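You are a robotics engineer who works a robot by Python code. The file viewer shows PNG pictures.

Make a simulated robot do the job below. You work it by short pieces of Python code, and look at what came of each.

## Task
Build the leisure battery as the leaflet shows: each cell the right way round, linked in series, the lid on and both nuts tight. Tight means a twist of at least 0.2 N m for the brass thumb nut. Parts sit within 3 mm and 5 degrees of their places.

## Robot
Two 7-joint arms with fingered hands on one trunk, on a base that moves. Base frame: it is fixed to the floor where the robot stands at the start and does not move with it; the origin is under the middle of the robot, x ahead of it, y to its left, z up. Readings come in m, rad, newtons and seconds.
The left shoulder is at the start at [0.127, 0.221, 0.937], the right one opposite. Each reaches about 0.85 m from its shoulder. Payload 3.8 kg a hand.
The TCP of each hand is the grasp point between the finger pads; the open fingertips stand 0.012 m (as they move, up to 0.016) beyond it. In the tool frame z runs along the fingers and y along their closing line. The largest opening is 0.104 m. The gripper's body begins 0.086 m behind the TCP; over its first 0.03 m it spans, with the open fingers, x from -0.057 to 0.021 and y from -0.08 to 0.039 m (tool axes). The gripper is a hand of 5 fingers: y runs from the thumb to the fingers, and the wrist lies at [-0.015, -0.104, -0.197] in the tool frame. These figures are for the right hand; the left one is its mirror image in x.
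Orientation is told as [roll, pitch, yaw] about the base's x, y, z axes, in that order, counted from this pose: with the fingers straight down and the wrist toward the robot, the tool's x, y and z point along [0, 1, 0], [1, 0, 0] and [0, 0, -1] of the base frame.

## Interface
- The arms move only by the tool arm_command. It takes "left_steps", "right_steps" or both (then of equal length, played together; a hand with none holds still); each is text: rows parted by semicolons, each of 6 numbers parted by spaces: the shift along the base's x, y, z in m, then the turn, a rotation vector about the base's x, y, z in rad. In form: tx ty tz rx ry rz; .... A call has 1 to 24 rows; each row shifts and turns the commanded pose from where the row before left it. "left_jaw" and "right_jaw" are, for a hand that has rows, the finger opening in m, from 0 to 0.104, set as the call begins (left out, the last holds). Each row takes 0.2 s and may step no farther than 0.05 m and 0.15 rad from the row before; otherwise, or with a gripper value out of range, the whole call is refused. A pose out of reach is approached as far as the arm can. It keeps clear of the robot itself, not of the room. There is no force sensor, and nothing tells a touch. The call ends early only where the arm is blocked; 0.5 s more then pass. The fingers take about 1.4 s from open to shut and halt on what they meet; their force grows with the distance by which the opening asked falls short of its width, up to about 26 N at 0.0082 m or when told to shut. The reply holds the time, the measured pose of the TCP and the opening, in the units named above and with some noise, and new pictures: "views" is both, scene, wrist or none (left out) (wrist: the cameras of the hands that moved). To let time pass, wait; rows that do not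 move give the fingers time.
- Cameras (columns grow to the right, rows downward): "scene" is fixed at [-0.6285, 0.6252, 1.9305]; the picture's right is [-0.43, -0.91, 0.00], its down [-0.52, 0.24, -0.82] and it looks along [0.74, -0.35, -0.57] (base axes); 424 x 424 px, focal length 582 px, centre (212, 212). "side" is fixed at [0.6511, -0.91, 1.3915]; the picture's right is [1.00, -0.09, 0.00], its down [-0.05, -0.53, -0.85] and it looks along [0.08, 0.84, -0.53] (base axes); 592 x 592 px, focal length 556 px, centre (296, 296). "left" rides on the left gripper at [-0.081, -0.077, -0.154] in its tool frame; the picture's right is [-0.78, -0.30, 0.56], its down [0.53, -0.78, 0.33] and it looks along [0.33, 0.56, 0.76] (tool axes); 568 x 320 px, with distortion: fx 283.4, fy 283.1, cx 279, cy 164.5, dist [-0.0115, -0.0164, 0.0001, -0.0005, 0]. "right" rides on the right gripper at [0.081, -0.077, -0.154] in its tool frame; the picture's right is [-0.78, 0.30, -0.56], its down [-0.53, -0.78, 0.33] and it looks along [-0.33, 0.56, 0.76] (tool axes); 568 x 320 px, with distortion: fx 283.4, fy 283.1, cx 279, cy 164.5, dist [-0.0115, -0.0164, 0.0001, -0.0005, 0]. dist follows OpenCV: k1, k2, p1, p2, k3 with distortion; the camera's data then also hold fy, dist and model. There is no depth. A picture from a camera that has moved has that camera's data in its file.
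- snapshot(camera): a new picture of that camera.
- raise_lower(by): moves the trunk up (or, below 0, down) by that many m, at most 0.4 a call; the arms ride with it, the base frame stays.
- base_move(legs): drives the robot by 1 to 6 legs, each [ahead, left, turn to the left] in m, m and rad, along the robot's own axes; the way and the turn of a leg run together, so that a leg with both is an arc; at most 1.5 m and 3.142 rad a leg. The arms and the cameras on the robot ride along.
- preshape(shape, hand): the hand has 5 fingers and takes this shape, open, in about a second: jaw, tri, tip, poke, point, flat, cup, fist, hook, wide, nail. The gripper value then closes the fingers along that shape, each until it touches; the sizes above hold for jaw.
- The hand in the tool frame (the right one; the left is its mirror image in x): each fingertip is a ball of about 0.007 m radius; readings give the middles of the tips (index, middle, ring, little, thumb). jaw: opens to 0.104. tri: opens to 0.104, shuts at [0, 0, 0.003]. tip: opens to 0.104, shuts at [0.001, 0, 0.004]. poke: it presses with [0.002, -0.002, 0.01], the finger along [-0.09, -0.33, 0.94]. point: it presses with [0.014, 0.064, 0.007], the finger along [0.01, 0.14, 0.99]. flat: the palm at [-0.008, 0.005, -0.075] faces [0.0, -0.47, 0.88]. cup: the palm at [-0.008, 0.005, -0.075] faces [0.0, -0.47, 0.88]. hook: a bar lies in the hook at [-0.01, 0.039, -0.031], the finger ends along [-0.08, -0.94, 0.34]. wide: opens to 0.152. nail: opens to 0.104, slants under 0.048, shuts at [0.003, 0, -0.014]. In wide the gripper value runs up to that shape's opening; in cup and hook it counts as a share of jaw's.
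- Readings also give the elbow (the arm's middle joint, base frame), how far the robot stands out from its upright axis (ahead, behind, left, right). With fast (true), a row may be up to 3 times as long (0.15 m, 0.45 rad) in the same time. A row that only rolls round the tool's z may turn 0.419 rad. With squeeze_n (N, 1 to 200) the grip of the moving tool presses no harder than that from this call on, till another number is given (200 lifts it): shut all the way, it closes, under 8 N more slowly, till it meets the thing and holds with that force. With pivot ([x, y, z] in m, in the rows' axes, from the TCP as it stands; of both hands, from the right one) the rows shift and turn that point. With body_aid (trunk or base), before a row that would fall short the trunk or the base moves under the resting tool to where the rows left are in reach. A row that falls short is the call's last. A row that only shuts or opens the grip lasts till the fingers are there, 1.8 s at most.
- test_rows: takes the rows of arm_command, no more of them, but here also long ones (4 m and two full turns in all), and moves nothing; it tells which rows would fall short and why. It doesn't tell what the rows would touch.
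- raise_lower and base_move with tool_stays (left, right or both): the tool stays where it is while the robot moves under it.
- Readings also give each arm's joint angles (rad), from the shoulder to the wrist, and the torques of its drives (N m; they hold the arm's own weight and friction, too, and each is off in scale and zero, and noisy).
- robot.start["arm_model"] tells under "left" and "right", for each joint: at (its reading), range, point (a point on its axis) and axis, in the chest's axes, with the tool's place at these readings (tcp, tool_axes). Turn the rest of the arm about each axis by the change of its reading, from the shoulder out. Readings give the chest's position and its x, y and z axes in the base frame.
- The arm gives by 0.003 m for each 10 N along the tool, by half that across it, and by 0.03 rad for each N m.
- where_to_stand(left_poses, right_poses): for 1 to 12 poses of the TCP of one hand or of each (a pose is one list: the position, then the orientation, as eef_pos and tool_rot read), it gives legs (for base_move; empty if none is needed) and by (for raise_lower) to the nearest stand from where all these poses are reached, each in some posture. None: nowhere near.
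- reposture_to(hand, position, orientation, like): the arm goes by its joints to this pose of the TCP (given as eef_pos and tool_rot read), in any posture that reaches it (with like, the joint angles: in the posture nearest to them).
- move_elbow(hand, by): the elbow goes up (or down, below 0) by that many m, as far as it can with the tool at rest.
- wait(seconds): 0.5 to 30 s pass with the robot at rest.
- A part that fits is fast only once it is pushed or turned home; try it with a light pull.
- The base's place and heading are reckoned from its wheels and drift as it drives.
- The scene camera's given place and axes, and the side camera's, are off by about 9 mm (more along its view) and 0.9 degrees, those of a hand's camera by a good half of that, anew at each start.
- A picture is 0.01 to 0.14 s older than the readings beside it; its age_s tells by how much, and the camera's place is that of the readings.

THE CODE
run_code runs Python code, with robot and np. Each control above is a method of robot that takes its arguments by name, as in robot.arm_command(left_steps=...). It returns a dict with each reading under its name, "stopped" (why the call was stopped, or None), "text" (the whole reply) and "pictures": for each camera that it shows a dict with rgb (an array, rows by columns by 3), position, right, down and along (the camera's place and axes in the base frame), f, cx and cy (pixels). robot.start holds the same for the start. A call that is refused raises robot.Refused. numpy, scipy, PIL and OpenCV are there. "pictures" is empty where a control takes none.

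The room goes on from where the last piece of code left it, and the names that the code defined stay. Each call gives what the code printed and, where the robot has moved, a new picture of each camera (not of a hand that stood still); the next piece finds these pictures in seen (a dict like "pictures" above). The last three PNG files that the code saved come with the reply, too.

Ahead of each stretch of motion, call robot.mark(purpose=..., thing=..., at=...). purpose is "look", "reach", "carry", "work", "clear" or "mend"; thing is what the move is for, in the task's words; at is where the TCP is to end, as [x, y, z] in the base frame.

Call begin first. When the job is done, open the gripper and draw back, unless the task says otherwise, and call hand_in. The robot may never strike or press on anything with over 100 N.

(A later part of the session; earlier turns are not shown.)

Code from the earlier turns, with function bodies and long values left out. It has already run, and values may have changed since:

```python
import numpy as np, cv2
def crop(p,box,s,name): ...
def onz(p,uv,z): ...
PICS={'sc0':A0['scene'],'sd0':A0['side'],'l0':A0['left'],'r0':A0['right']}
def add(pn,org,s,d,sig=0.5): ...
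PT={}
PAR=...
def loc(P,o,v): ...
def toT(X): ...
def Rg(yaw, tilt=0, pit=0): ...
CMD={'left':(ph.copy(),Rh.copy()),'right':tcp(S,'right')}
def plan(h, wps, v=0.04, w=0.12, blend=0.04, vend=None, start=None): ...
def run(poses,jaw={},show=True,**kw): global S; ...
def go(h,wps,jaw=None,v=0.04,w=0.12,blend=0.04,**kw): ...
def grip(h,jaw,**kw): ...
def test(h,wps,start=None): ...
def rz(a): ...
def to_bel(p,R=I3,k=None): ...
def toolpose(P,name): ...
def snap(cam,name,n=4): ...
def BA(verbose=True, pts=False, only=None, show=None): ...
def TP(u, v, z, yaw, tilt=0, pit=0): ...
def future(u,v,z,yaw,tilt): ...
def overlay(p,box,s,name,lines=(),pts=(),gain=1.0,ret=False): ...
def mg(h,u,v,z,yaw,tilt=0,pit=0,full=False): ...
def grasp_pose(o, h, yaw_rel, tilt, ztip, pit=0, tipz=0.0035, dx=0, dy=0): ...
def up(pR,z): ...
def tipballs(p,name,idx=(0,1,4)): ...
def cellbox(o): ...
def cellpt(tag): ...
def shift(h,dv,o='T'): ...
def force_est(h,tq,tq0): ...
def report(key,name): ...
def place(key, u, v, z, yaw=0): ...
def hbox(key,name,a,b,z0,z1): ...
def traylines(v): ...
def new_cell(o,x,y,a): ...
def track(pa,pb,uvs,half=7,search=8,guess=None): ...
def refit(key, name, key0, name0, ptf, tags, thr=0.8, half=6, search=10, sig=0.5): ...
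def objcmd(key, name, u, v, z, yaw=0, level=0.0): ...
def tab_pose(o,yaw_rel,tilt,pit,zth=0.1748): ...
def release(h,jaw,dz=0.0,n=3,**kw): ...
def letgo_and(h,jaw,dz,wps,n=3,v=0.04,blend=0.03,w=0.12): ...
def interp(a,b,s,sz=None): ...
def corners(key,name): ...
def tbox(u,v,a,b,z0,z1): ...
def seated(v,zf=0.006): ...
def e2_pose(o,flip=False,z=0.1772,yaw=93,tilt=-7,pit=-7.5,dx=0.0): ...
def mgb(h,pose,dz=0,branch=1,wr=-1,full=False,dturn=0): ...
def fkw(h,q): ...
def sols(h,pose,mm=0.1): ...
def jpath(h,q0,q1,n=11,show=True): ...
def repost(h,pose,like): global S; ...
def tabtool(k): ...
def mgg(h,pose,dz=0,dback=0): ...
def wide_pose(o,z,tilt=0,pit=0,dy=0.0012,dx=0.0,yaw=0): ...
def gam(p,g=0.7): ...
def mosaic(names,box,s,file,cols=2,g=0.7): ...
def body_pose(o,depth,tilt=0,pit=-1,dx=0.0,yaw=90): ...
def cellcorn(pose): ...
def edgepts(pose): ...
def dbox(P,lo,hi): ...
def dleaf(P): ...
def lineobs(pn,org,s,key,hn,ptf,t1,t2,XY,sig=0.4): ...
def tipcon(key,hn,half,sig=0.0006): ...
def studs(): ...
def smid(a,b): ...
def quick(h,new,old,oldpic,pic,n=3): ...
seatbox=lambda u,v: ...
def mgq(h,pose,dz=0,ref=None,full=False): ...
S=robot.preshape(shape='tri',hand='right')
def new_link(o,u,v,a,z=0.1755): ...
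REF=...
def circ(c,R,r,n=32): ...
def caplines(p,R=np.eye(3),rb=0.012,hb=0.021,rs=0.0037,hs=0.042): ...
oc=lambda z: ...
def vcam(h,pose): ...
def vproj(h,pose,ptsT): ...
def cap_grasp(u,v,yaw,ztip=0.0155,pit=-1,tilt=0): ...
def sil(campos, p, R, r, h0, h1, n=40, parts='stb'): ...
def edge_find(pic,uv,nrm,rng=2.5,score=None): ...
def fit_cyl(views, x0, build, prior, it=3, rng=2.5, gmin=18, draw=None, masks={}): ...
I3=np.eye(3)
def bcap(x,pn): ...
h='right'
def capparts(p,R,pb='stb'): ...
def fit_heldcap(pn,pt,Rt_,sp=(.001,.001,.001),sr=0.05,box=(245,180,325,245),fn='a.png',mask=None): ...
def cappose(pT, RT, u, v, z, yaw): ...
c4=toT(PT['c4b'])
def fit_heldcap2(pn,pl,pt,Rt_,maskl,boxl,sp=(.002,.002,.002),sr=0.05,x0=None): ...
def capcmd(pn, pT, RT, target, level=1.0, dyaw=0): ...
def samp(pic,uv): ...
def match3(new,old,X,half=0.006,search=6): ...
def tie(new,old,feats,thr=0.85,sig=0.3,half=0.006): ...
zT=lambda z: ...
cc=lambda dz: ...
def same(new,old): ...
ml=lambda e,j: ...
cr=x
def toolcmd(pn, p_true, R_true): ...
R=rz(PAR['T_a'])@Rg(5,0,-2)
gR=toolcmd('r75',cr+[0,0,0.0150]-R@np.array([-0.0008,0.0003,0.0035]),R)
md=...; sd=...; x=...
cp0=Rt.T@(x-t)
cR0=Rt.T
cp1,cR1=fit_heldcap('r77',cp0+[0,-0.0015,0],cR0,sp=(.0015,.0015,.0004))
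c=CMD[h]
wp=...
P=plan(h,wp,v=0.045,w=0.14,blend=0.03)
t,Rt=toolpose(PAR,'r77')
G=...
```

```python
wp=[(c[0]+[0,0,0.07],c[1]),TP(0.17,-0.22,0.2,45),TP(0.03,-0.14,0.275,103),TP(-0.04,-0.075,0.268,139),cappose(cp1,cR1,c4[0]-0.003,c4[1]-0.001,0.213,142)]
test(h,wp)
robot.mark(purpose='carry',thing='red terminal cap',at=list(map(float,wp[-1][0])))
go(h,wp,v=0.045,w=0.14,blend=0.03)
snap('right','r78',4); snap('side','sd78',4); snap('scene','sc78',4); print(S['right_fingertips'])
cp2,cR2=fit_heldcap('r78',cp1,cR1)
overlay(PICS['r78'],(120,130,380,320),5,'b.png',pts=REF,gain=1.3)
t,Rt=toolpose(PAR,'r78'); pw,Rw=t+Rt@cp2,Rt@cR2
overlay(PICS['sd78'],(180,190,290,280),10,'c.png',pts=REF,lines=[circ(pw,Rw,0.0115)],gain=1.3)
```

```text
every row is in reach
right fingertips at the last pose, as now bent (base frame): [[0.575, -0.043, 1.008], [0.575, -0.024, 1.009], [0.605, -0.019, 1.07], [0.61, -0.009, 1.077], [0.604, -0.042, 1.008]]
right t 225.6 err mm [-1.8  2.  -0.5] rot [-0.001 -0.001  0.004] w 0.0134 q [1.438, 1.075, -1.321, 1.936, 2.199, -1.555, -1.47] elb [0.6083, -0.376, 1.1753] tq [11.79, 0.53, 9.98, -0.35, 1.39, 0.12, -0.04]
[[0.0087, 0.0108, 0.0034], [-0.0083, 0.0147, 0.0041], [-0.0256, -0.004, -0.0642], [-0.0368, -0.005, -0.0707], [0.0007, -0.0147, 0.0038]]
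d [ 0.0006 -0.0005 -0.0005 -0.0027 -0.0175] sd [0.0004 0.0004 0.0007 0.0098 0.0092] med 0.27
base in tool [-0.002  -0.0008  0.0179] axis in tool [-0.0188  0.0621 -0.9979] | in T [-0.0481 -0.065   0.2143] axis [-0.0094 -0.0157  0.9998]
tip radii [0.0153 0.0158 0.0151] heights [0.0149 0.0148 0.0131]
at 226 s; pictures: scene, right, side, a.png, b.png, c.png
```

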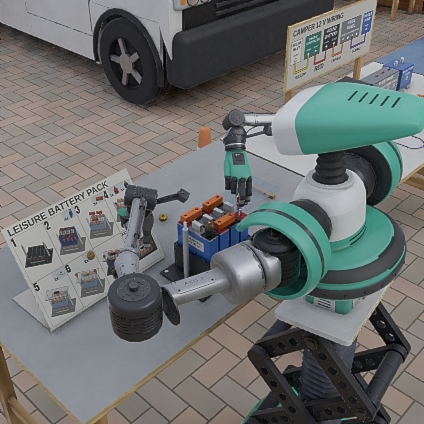

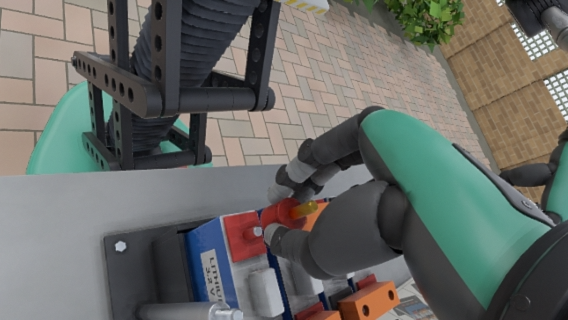

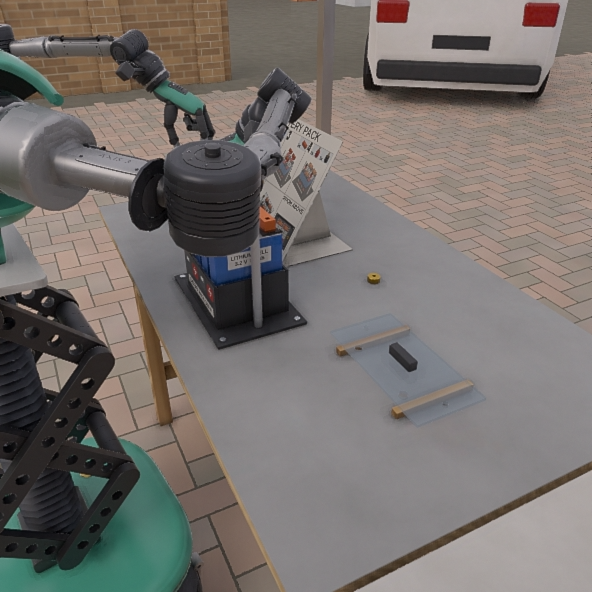

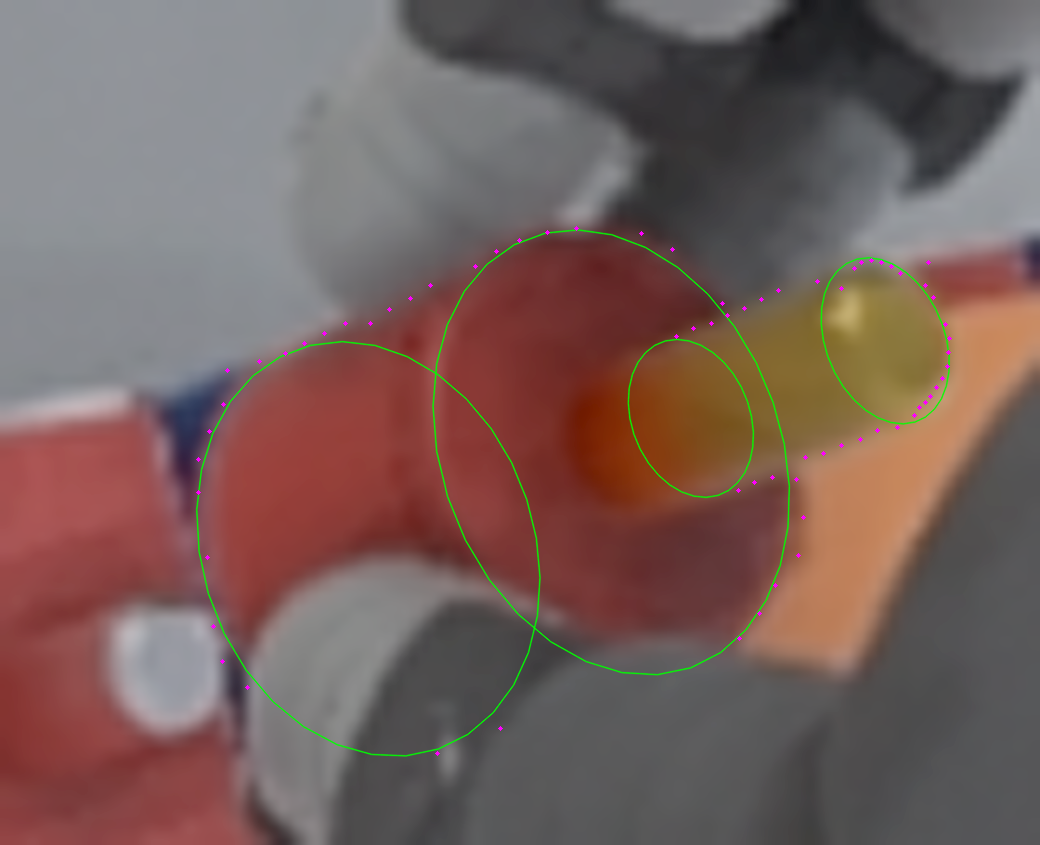

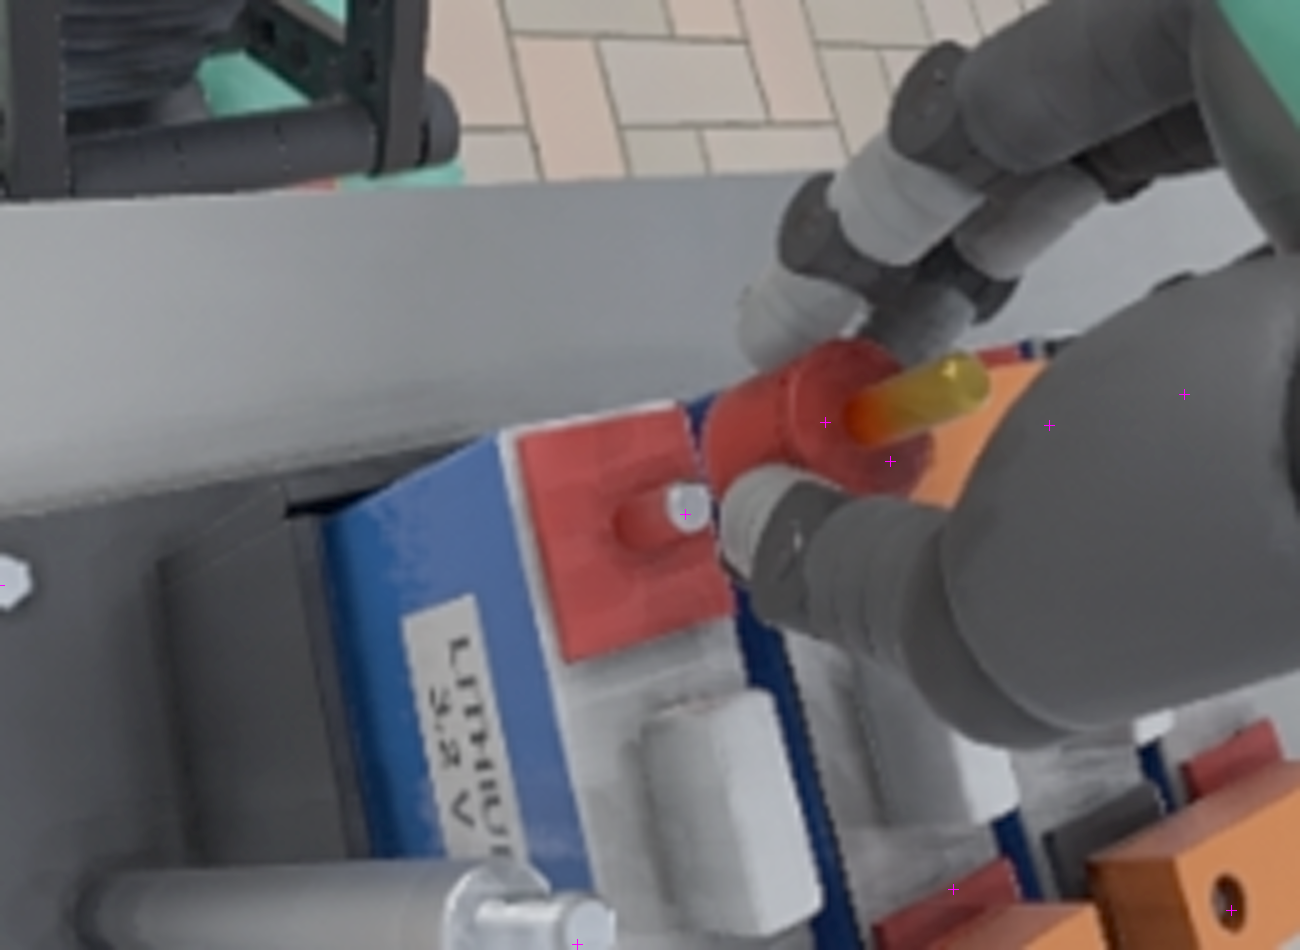

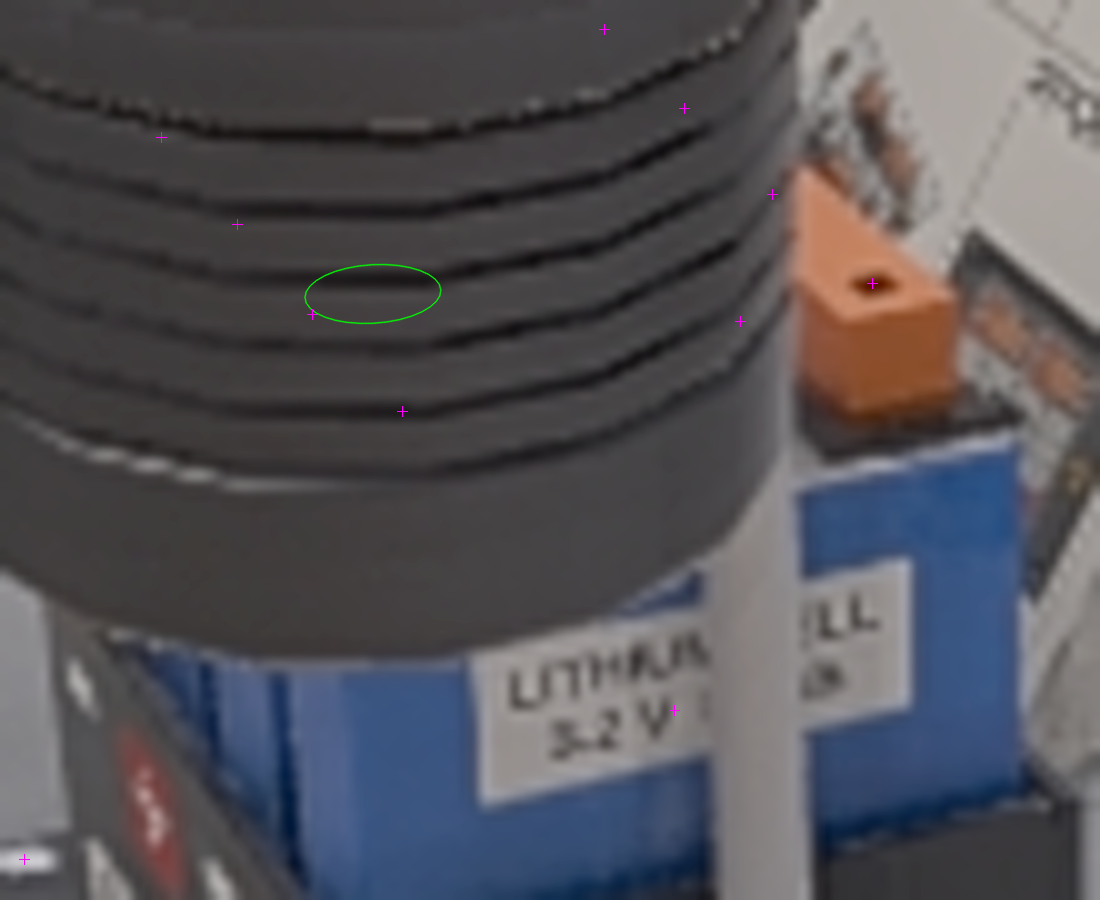

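```python
add('r78',(245,180),13,{'c4b':(170,668)},0.3)
add('r78',(120,130),5,{'pR':(590,926),'bFR':(4,582),'P1b':(1228,903)},0.6)
BA(only=['r78'],show=['zzz']); print([round(PAR['r78#%d'%i],4) for i in range(6)])
st4=onz(PICS['r78'],np.array([245,180])+np.array([173,667])/13,zT(0.1922)); print('stud',toT(st4))
t,Rt=toolpose(PAR,'r78'); cp2b=cp2+np.array([-0.0002,0.0002,0.0005]); print('cap',toT(t+Rt@cp2b))
T1=capcmd('r78',cp2b,cR2,st4+[0,0,0.005]); mid=capcmd('r78',cp2b,cR2,st4+[0,0,0.011])
robot.mark(purpose='carry',thing='red terminal cap',at=list(map(float,T1[0])))
go(h,[mid,T1],v=0.008,blend=0.004)
snap('right','r79',4); print(S['right_fingertips'])
F4=[onz(PICS['r78'],np.array([120,130])+np.array(xy)/5,zT(z)) for xy,z in [((520,438),.1765),((567,660),.1765),((405,617),.1515),((472,597),.1515)]]
F4=F4[:2]+[PT['bFR']]
tie('r79','r78',F4,half=0.003)
cp3,cR3=fit_heldcap('r79',cp2b,cR2,sp=(.0007,.0007,.0005)); print('stud',toT(st4))
overlay(PICS['r79'],(120,130,380,320),5,'b.png',pts=[st4,st4-[0,0,0.0157]]+F4,lines=[circ(st4-[0,0,0.0157],I3,0.004)],gain=1.3)
```

```text
rms 0.9255152542715062
[np.float64(0.0015), np.float64(-0.0009), np.float64(0.0001), np.float64(0.0007), np.float64(0.0004), np.float64(0.0)]
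stud [-0.0446 -0.0658  0.1922]
cap [-0.0471 -0.0661  0.214 ]
right t 226.8 err mm [1.1 0.8 0.8] rot [-0.002 -0.004  0.002] w 0.0134 q [1.415, 1.059, -1.337, 1.915, 2.169, -1.55, -1.478] elb [0.6105, -0.375, 1.1732] tq [11.71, 0.1, 9.65, -0.17, 1.26, 0.22, -0.04]
[[0.0087, 0.0108, 0.0034], [-0.0083, 0.0147, 0.0041], [-0.0256, -0.004, -0.0642], [-0.0368, -0.005, -0.0707], [0.0007, -0.0147, 0.0038]]
[-0.062 -0.083  0.176] [ 0.3  -1.05] 0.95
[-0.028 -0.084  0.176] [ 0.2  -1.75] 0.97
[-0.075 -0.125  0.009] [ 6.3 -2.2] 0.79

rms 0.6348915849917816
[np.float64(0.001), np.float64(-0.0001), np.float64(0.0), np.float64(-0.0), np.float64(-0.0001), np.float64(0.0)]
d [ 0.0001 -0.     -0.0002  0.0043  0.0206] sd [0.0003 0.0003 0.0005 0.0078 0.0072] med 0.21
base in tool [-0.0018 -0.0007  0.0182] axis in tool [-0.0394  0.0663 -0.997 ] | in T [-0.0435 -0.0673  0.1982] axis [0.0068 0.0218 0.9997]
tip radii [0.0152 0.0156 0.0153] heights [0.0151 0.0153 0.0133]
stud [-0.0446 -0.0658  0.1922]
at 227 s; pictures: scene, right, side, a.png, b.png
```

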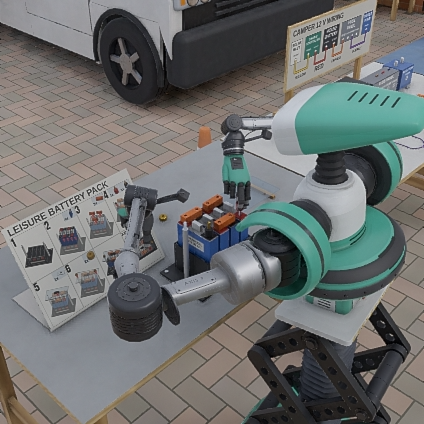

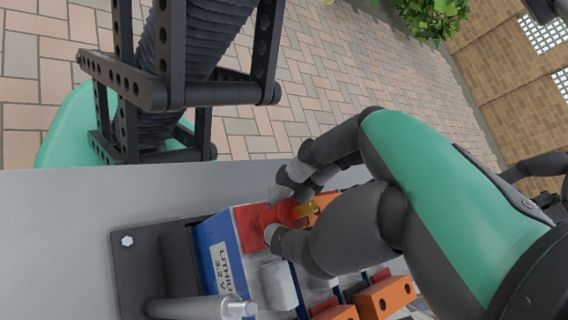

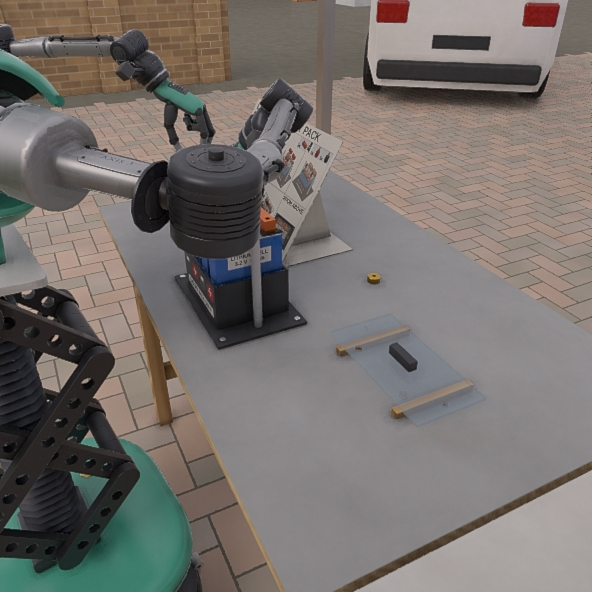

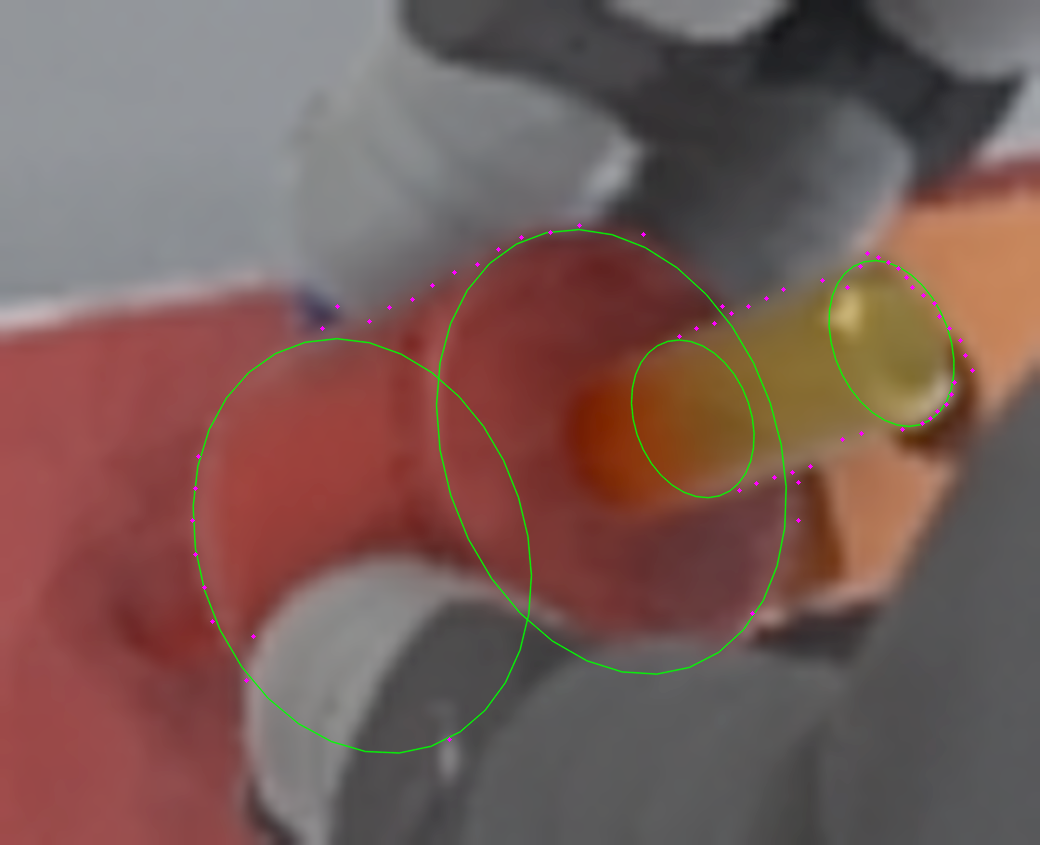

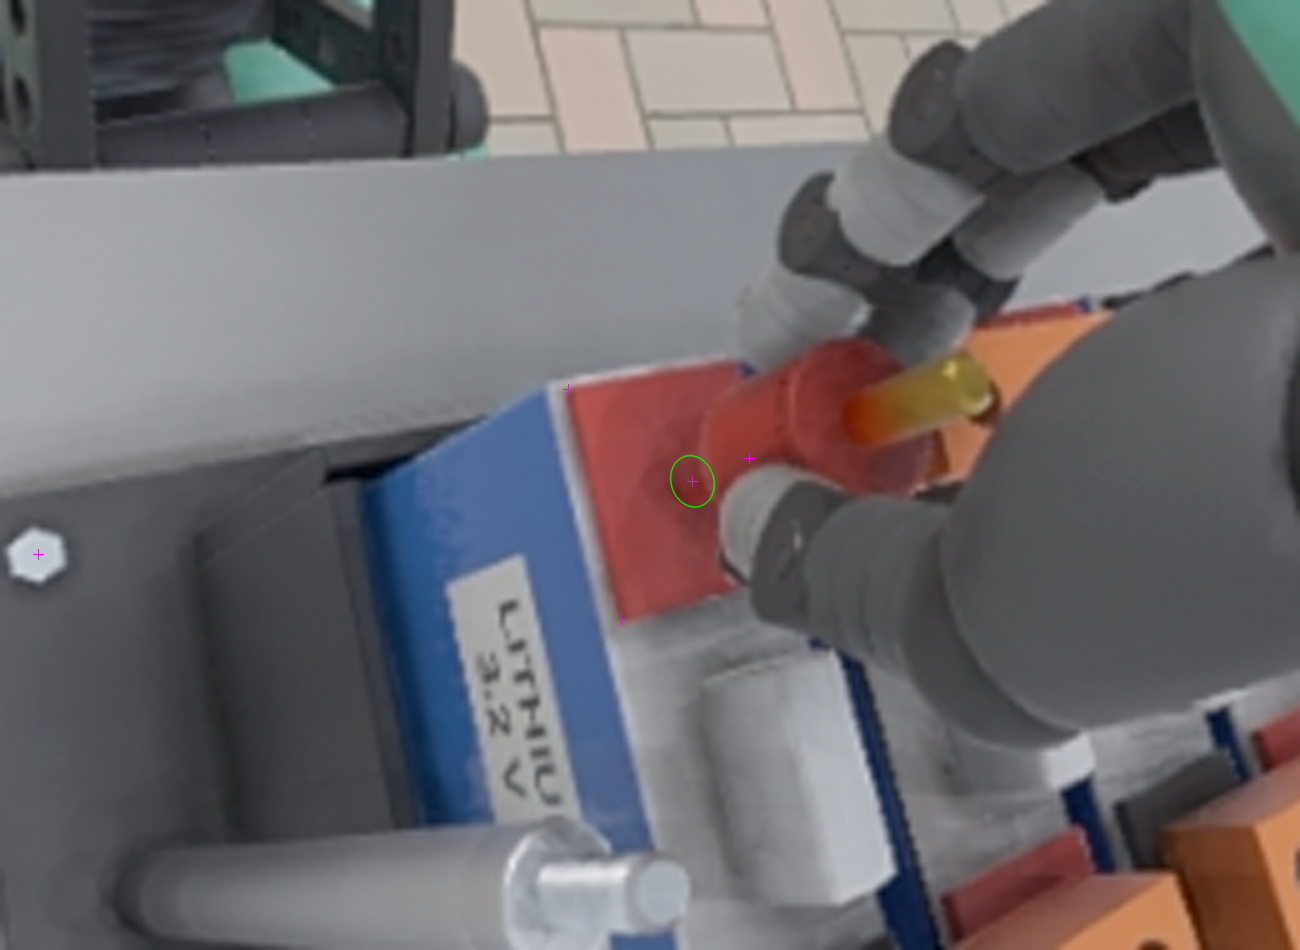

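```python
off=rz(PAR['T_a'])@np.array([0.0,0.0002,0])
cc=lambda dz: capcmd('r79',cp2b,cR2,st4+off+[0,0,dz],level=0.8)
tq0=np.array(S['right_joint torques'])
ds=[0.004,0.002,0.0005,-0.001,-0.003,-0.006,-0.009]
robot.mark(purpose='carry',thing='red terminal cap',at=list(map(float,cc(-0.016)[0])))
run({h:[cc(z) for z in ds]})
print(force_est(h,S['right_joint torques'],tq0))
snap('right','r80',4); print(S['right_fingertips'])
tie('r80','r78',F4[:2],half=0.003)
cp4,cR4=fit_heldcap('r80',cp2b,cR2,sp=(.001,.001,.001)); print('stud',toT(st4))
```

```text
right t 228.5 err mm [ 1.3 -0.9  2.1] rot [ 0.002  0.001 -0.001] w 0.0141 q [1.384, 1.061, -1.346, 1.913, 2.152, -1.527, -1.499] elb [0.6092, -0.3755, 1.1637] tq [11.42, -0.11, 9.62, 0.53, 1.72, 0.36, -0.09]
(np.float64(-0.0782603922902921), array([-1.7725, -0.0705,  0.5075]))
[[0.0095, 0.01, 0.0021], [-0.0091, 0.0151, 0.0039], [-0.0256, -0.004, -0.0642], [-0.0368, -0.005, -0.0707], [-0.0003, -0.0159, 0.0033]]
[-0.062 -0.083  0.176] [-0.15 -1.2 ] 0.96
[-0.028 -0.084  0.176] [-0.05 -1.45] 0.96

rms 0.23290695493420255
[np.float64(0.0009), np.float64(0.0002), np.float64(-0.0001), np.float64(0.0), np.float64(-0.0), np.float64(-0.0)]
d [ 0.0012 -0.0017 -0.0029 -0.024   0.0378] sd [0.0005 0.0005 0.0009 0.0071 0.0093] med 0.13
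base in tool [-0.0005 -0.0019  0.0155] axis in tool [-0.0566  0.0382 -0.9977] | in T [-0.045  -0.0688  0.1863] axis [0.0458 0.0112 0.9989]
tip radii [0.0156 0.0183 0.0145] heights [0.0132 0.0127 0.0116]
stud [-0.0446 -0.0658  0.1922]
at 229 s; pictures: scene, right, side, a.png
```

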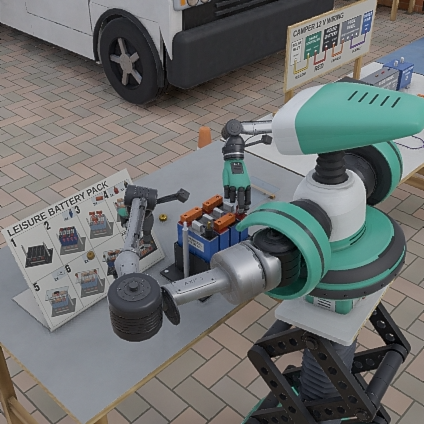

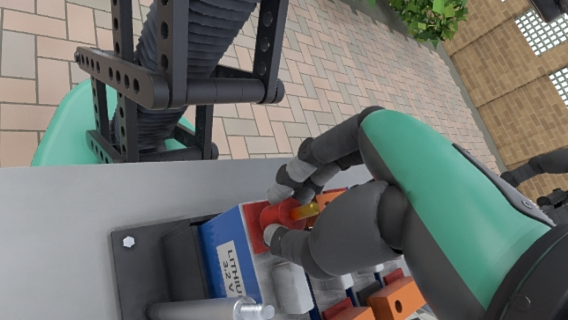

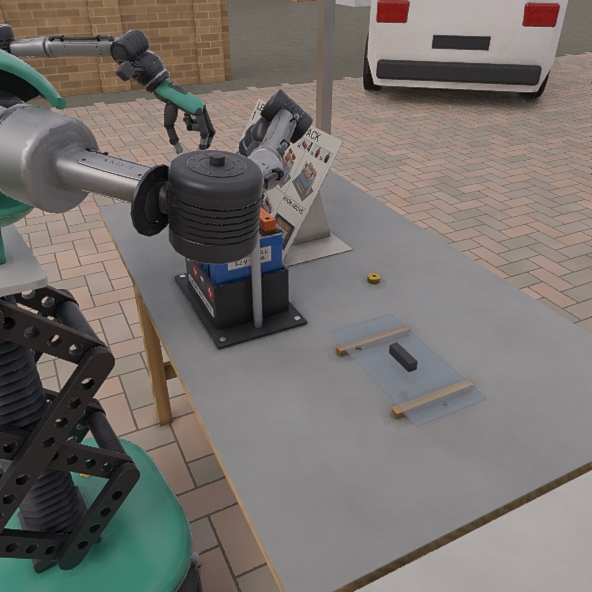

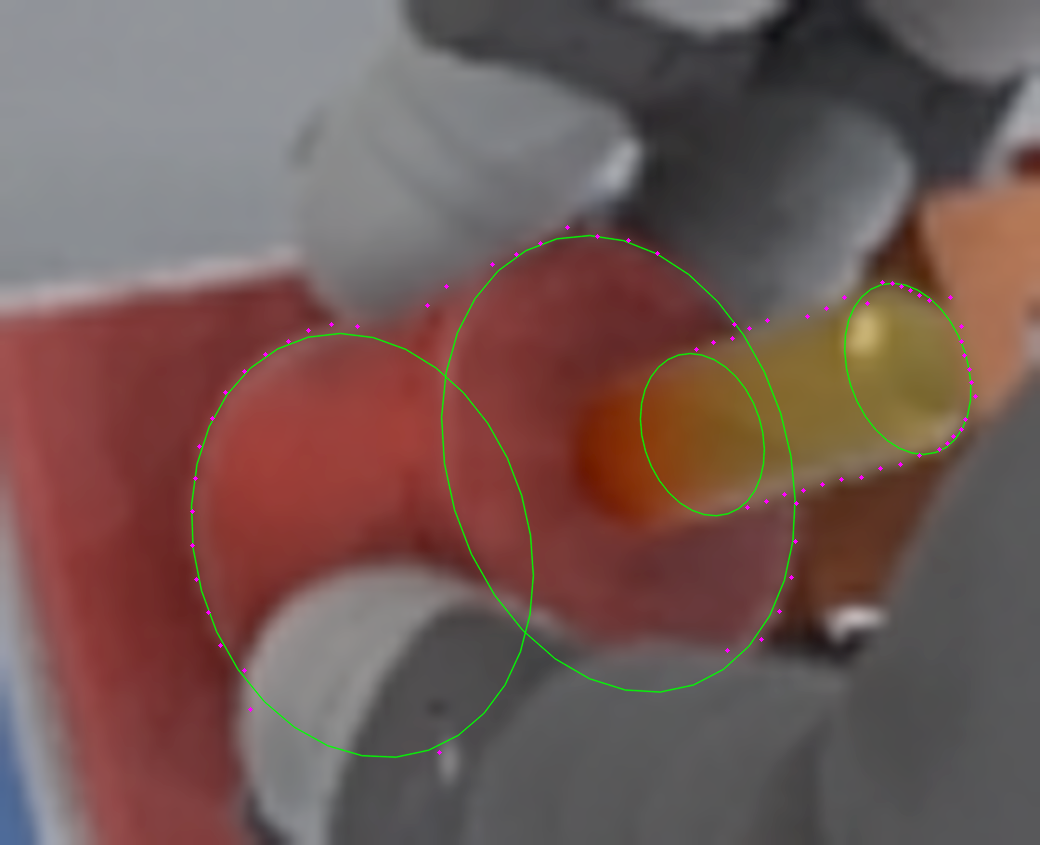

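```python
off=rz(PAR['T_a'])@np.array([-0.0006,0.0004,0])
ds=[-0.0115,-0.014,-0.0165,-0.0185,-0.020]
robot.mark(purpose='work',thing='red terminal cap: press home',at=list(map(float,cc(-0.020)[0])))
run({h:[cc(z) for z in ds]})
print(force_est(h,S['right_joint torques'],tq0))
snap('right','r81',4); print(S['right_fingertips'])
tie('r81','r78',F4[:2],half=0.003)
cp5,cR5=fit_heldcap('r81',cp2b,cR4,sp=(.001,.001,.0004)); print('stud',toT(st4))
snap('scene','sc81',4); crop(gam(PICS['sc81'],0.7),(190,160,280,250),10,'b.png')
```

```text
right t 229.7 err mm [0.3 0.9 4.9] rot [0.003 0.001 0.001] w 0.0141 q [1.389, 1.056, -1.381, 1.904, 2.145, -1.506, -1.52] elb [0.6093, -0.3694, 1.165] tq [9.12, 0.25, 7.81, 0.33, 0.29, 1.15, -0.23]
(np.float64(-7.040965317776219), array([-0.6021,  1.3417, -7.4636]))
[[0.0095, 0.0114, 0.0028], [-0.0091, 0.0151, 0.0039], [-0.0256, -0.004, -0.0642], [-0.0368, -0.005, -0.0707], [0.0005, -0.0165, 0.0029]]
[-0.062 -0.083  0.176] [ 0.5 -1.8] 0.94
[-0.028 -0.084  0.176] [-0.4  -2.45] 0.93

rms 1.0794621172937207
[np.float64(0.0014), np.float64(0.0), np.float64(0.0001), np.float64(0.0001), np.float64(-0.0002), np.float64(0.0003)]
d [ 0.0013 -0.0002 -0.0024  0.0194 -0.024 ] sd [0.0005 0.0005 0.0008 0.0067 0.0069] med 0.1
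base in tool [-0.0014 -0.001   0.016 ] axis in tool [-0.0326  0.0575 -0.9978] | in T [-0.045  -0.0668  0.1783] axis [0.0143 0.004  0.9999]
tip radii [0.0162 0.0171 0.0163] heights [0.0135 0.0132 0.0121]
stud [-0.0446 -0.0658  0.1922]
at 230 s; pictures: scene, right, side, a.png, b.png
```

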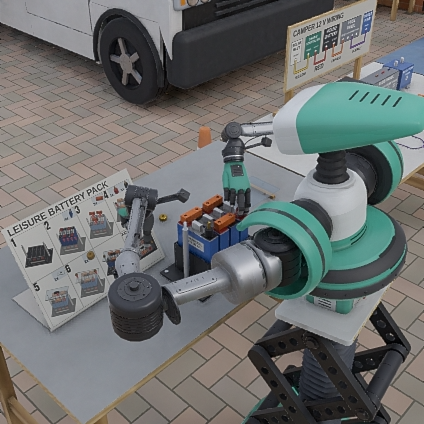

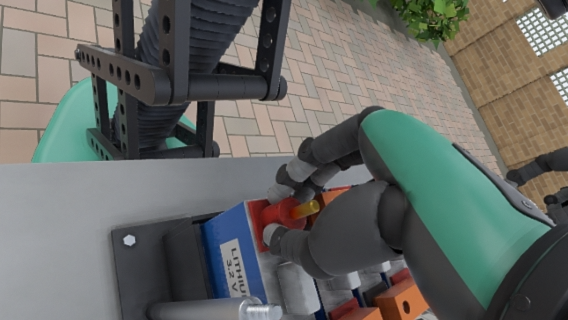

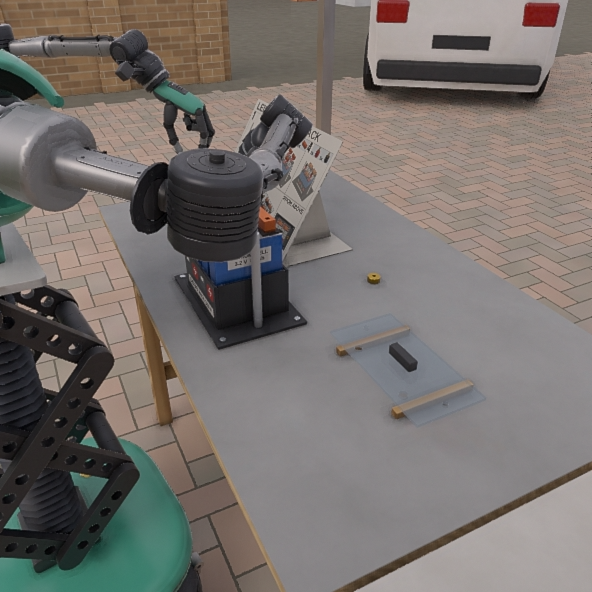

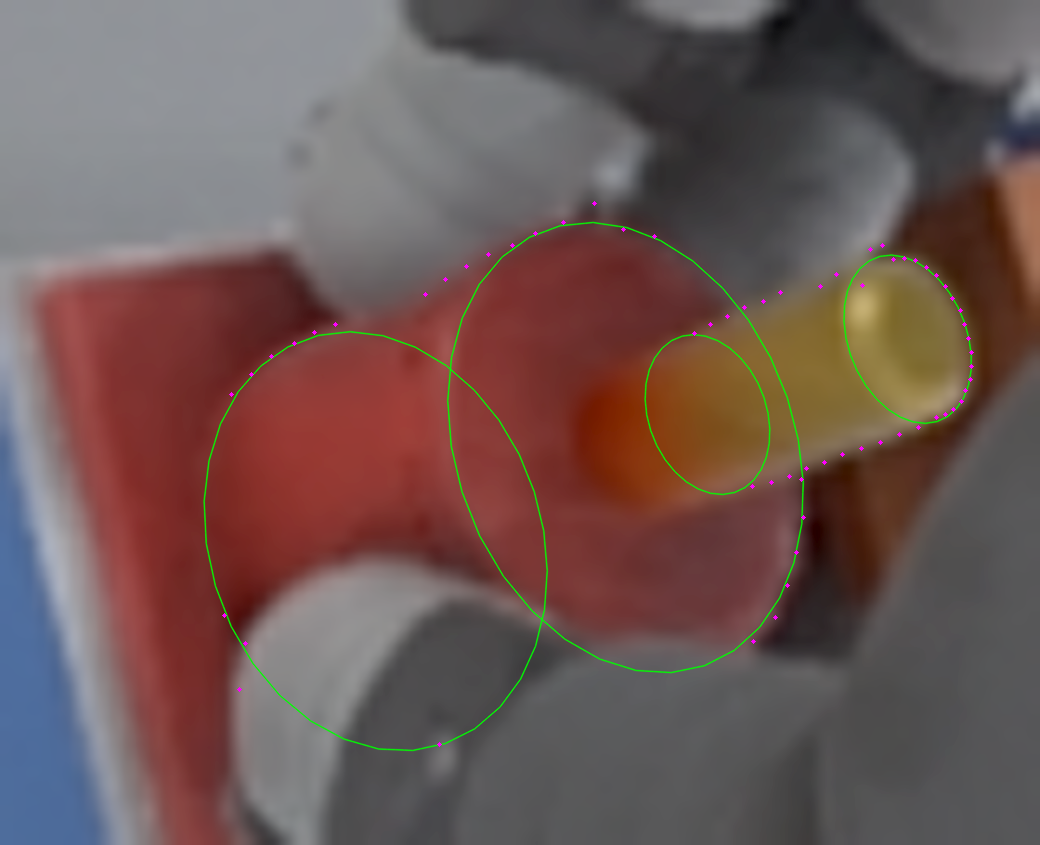

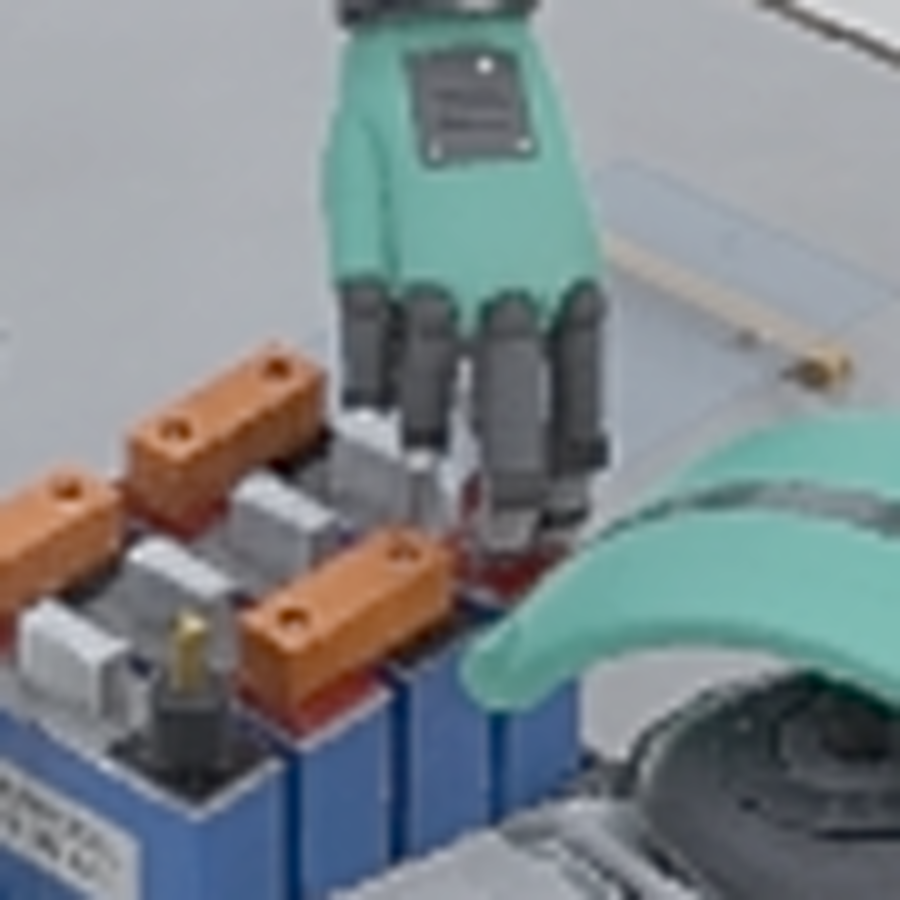

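```python
c=CMD[h]; K=toT(loc(PAR,'K',[0,0,0])); kyaw=np.degrees(PAR['K_a']-PAR['T_a']); print(K,kyaw)
wp=[(c[0]+[0,0,0.06],c[1]),TP(-0.01,-0.13,0.28,115),TP(0.1,-0.27,0.22,45),TP(K[0]-0.005,K[1]+0.005,0.125,5),TP(K[0],K[1],0.085,kyaw,0,-1)]
print([mgq(h,w) for w in wp]); test(h,wp)
print('-- with the lid way'); test(h,wp+[TP(K[0],K[1],0.035,0),TP(K[0],K[1],0.12,0),TP(0.1,-0.22,0.28,0),TP(0,0,0.275,0),TP(0,0,0.215,0)])
P=[c,c]+plan(h,wp,v=0.045,w=0.14,blend=0.03); print(len(P))
print(np.round([toT(p[0]) for p in P],3))
```

```text
[ 0.1697 -0.3299  0.    ] 0.0813586625087726
[0.52, 0.56, 0.69, 0.84, 0.89]
every row is in reach
right fingertips at the last pose, as now bent (base frame): [[0.894, -0.186, 0.863], [0.905, -0.201, 0.863], [0.892, -0.224, 0.931], [0.895, -0.235, 0.937], [0.872, -0.204, 0.863]]
-- with the lid way
every row is in reach
right fingertips at the last pose, as now bent (base frame): [[0.615, 0.058, 0.993], [0.625, 0.043, 0.993], [0.614, 0.021, 1.061], [0.617, 0.009, 1.067], [0.593, 0.04, 0.993]]
24
[[-0.049 -0.065  0.189]
 [-0.049 -0.065  0.189]
 [-0.049 -0.065  0.203]
 [-0.049 -0.065  0.231]
 [-0.043 -0.075  0.254]
 [-0.032 -0.093  0.263]
 [-0.021 -0.111  0.272]
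 [-0.01  -0.128  0.278]
 [ 0.002 -0.144  0.273]
 [ 0.015 -0.16   0.266]
 [ 0.027 -0.175  0.26 ]
 [ 0.039 -0.191  0.253]
 [ 0.051 -0.206  0.246]
 [ 0.064 -0.222  0.24 ]
 [ 0.076 -0.237  0.233]
 [ 0.088 -0.253  0.226]
 [ 0.1   -0.267  0.217]
 [ 0.113 -0.279  0.2  ]
 [ 0.125 -0.289  0.181]
 [ 0.138 -0.3    0.163]
 [ 0.151 -0.311  0.145]
 [ 0.162 -0.321  0.122]
 [ 0.167 -0.325  0.099]
 [ 0.169 -0.327  0.085]]
at 230 s; pictures: scene, side
```

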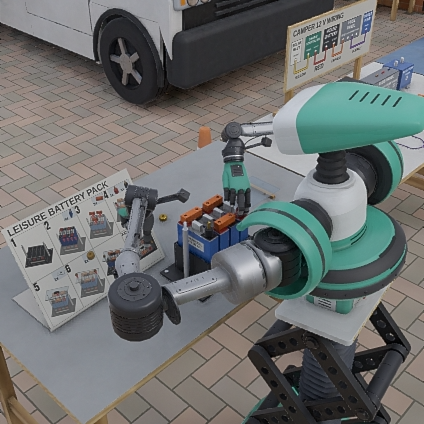

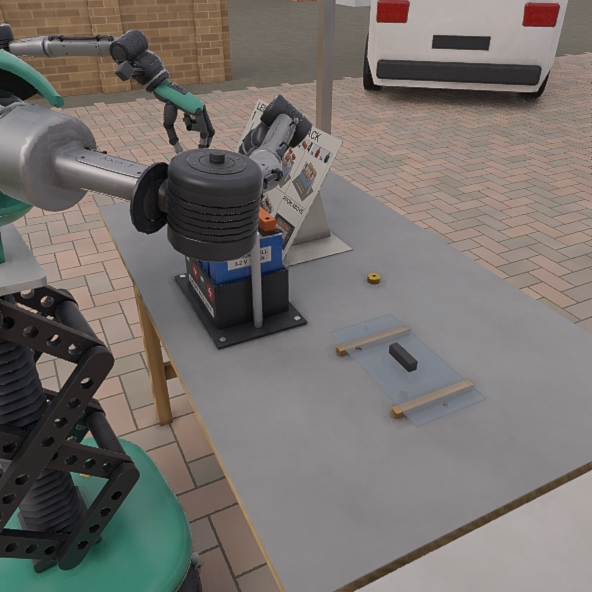

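```python
robot.mark(purpose='reach',thing='lid (after letting go of the red cap)',at=list(map(float,wp[-1][0])))
run({h:P},{h:0.031})
snap('right','r82',5); snap('side','sd82',5); snap('scene','sc82',4)
def lidlines(p,R,P=None):
    P=PAR if P is None else P; a,b=P['ku'],P['kv']; W=lambda x:p+R@np.array(x,float)
    L=[[W([a,b,0]),W([-a,b,0]),W([-a,-b,0]),W([a,-b,0]),W([a,b,0])]]
    for y in(1,-1): L+=[circ(W([0,y*P['kp'],0]),R,0.005),circ(W([-P['ktu'],y*P['ktv'],0]),R,0.005)]
    L+=[[W([x,y,0.019]) for x,y in[(.007,.03),(-.007,.03),(-.007,-.03),(.007,-.03),(.007,.03)]]]
    return L
Kp=loc(PAR,'K',[0,0,PAR['kz']]); KR=rz(PAR['K_a'])
overlay(PICS['r82'],(0,60,380,320),3,'a.png',lines=lidlines(Kp,KR),gain=1.0)
overlay(PICS['sd82'],(320,300,500,440),6,'b.png',lines=lidlines(Kp,KR),gain=1.0)
crop(gam(PICS['sd82'],0.7),(170,160,310,280),8,'c.png')
```

```text
right t 235.8 err mm [-0.2  2.1 -0.4] rot [0.    0.002 0.004] w 0.0322 q [1.211, 1.374, -1.482, 1.621, 1.045, -0.654, 0.672] elb [0.5579, -0.45, 1.1732] tq [10.34, 3.76, 10.59, -0.06, -0.31, 0.59, 0.04]
at 236 s; pictures: scene, right, side, a.png, b.png, c.png
```

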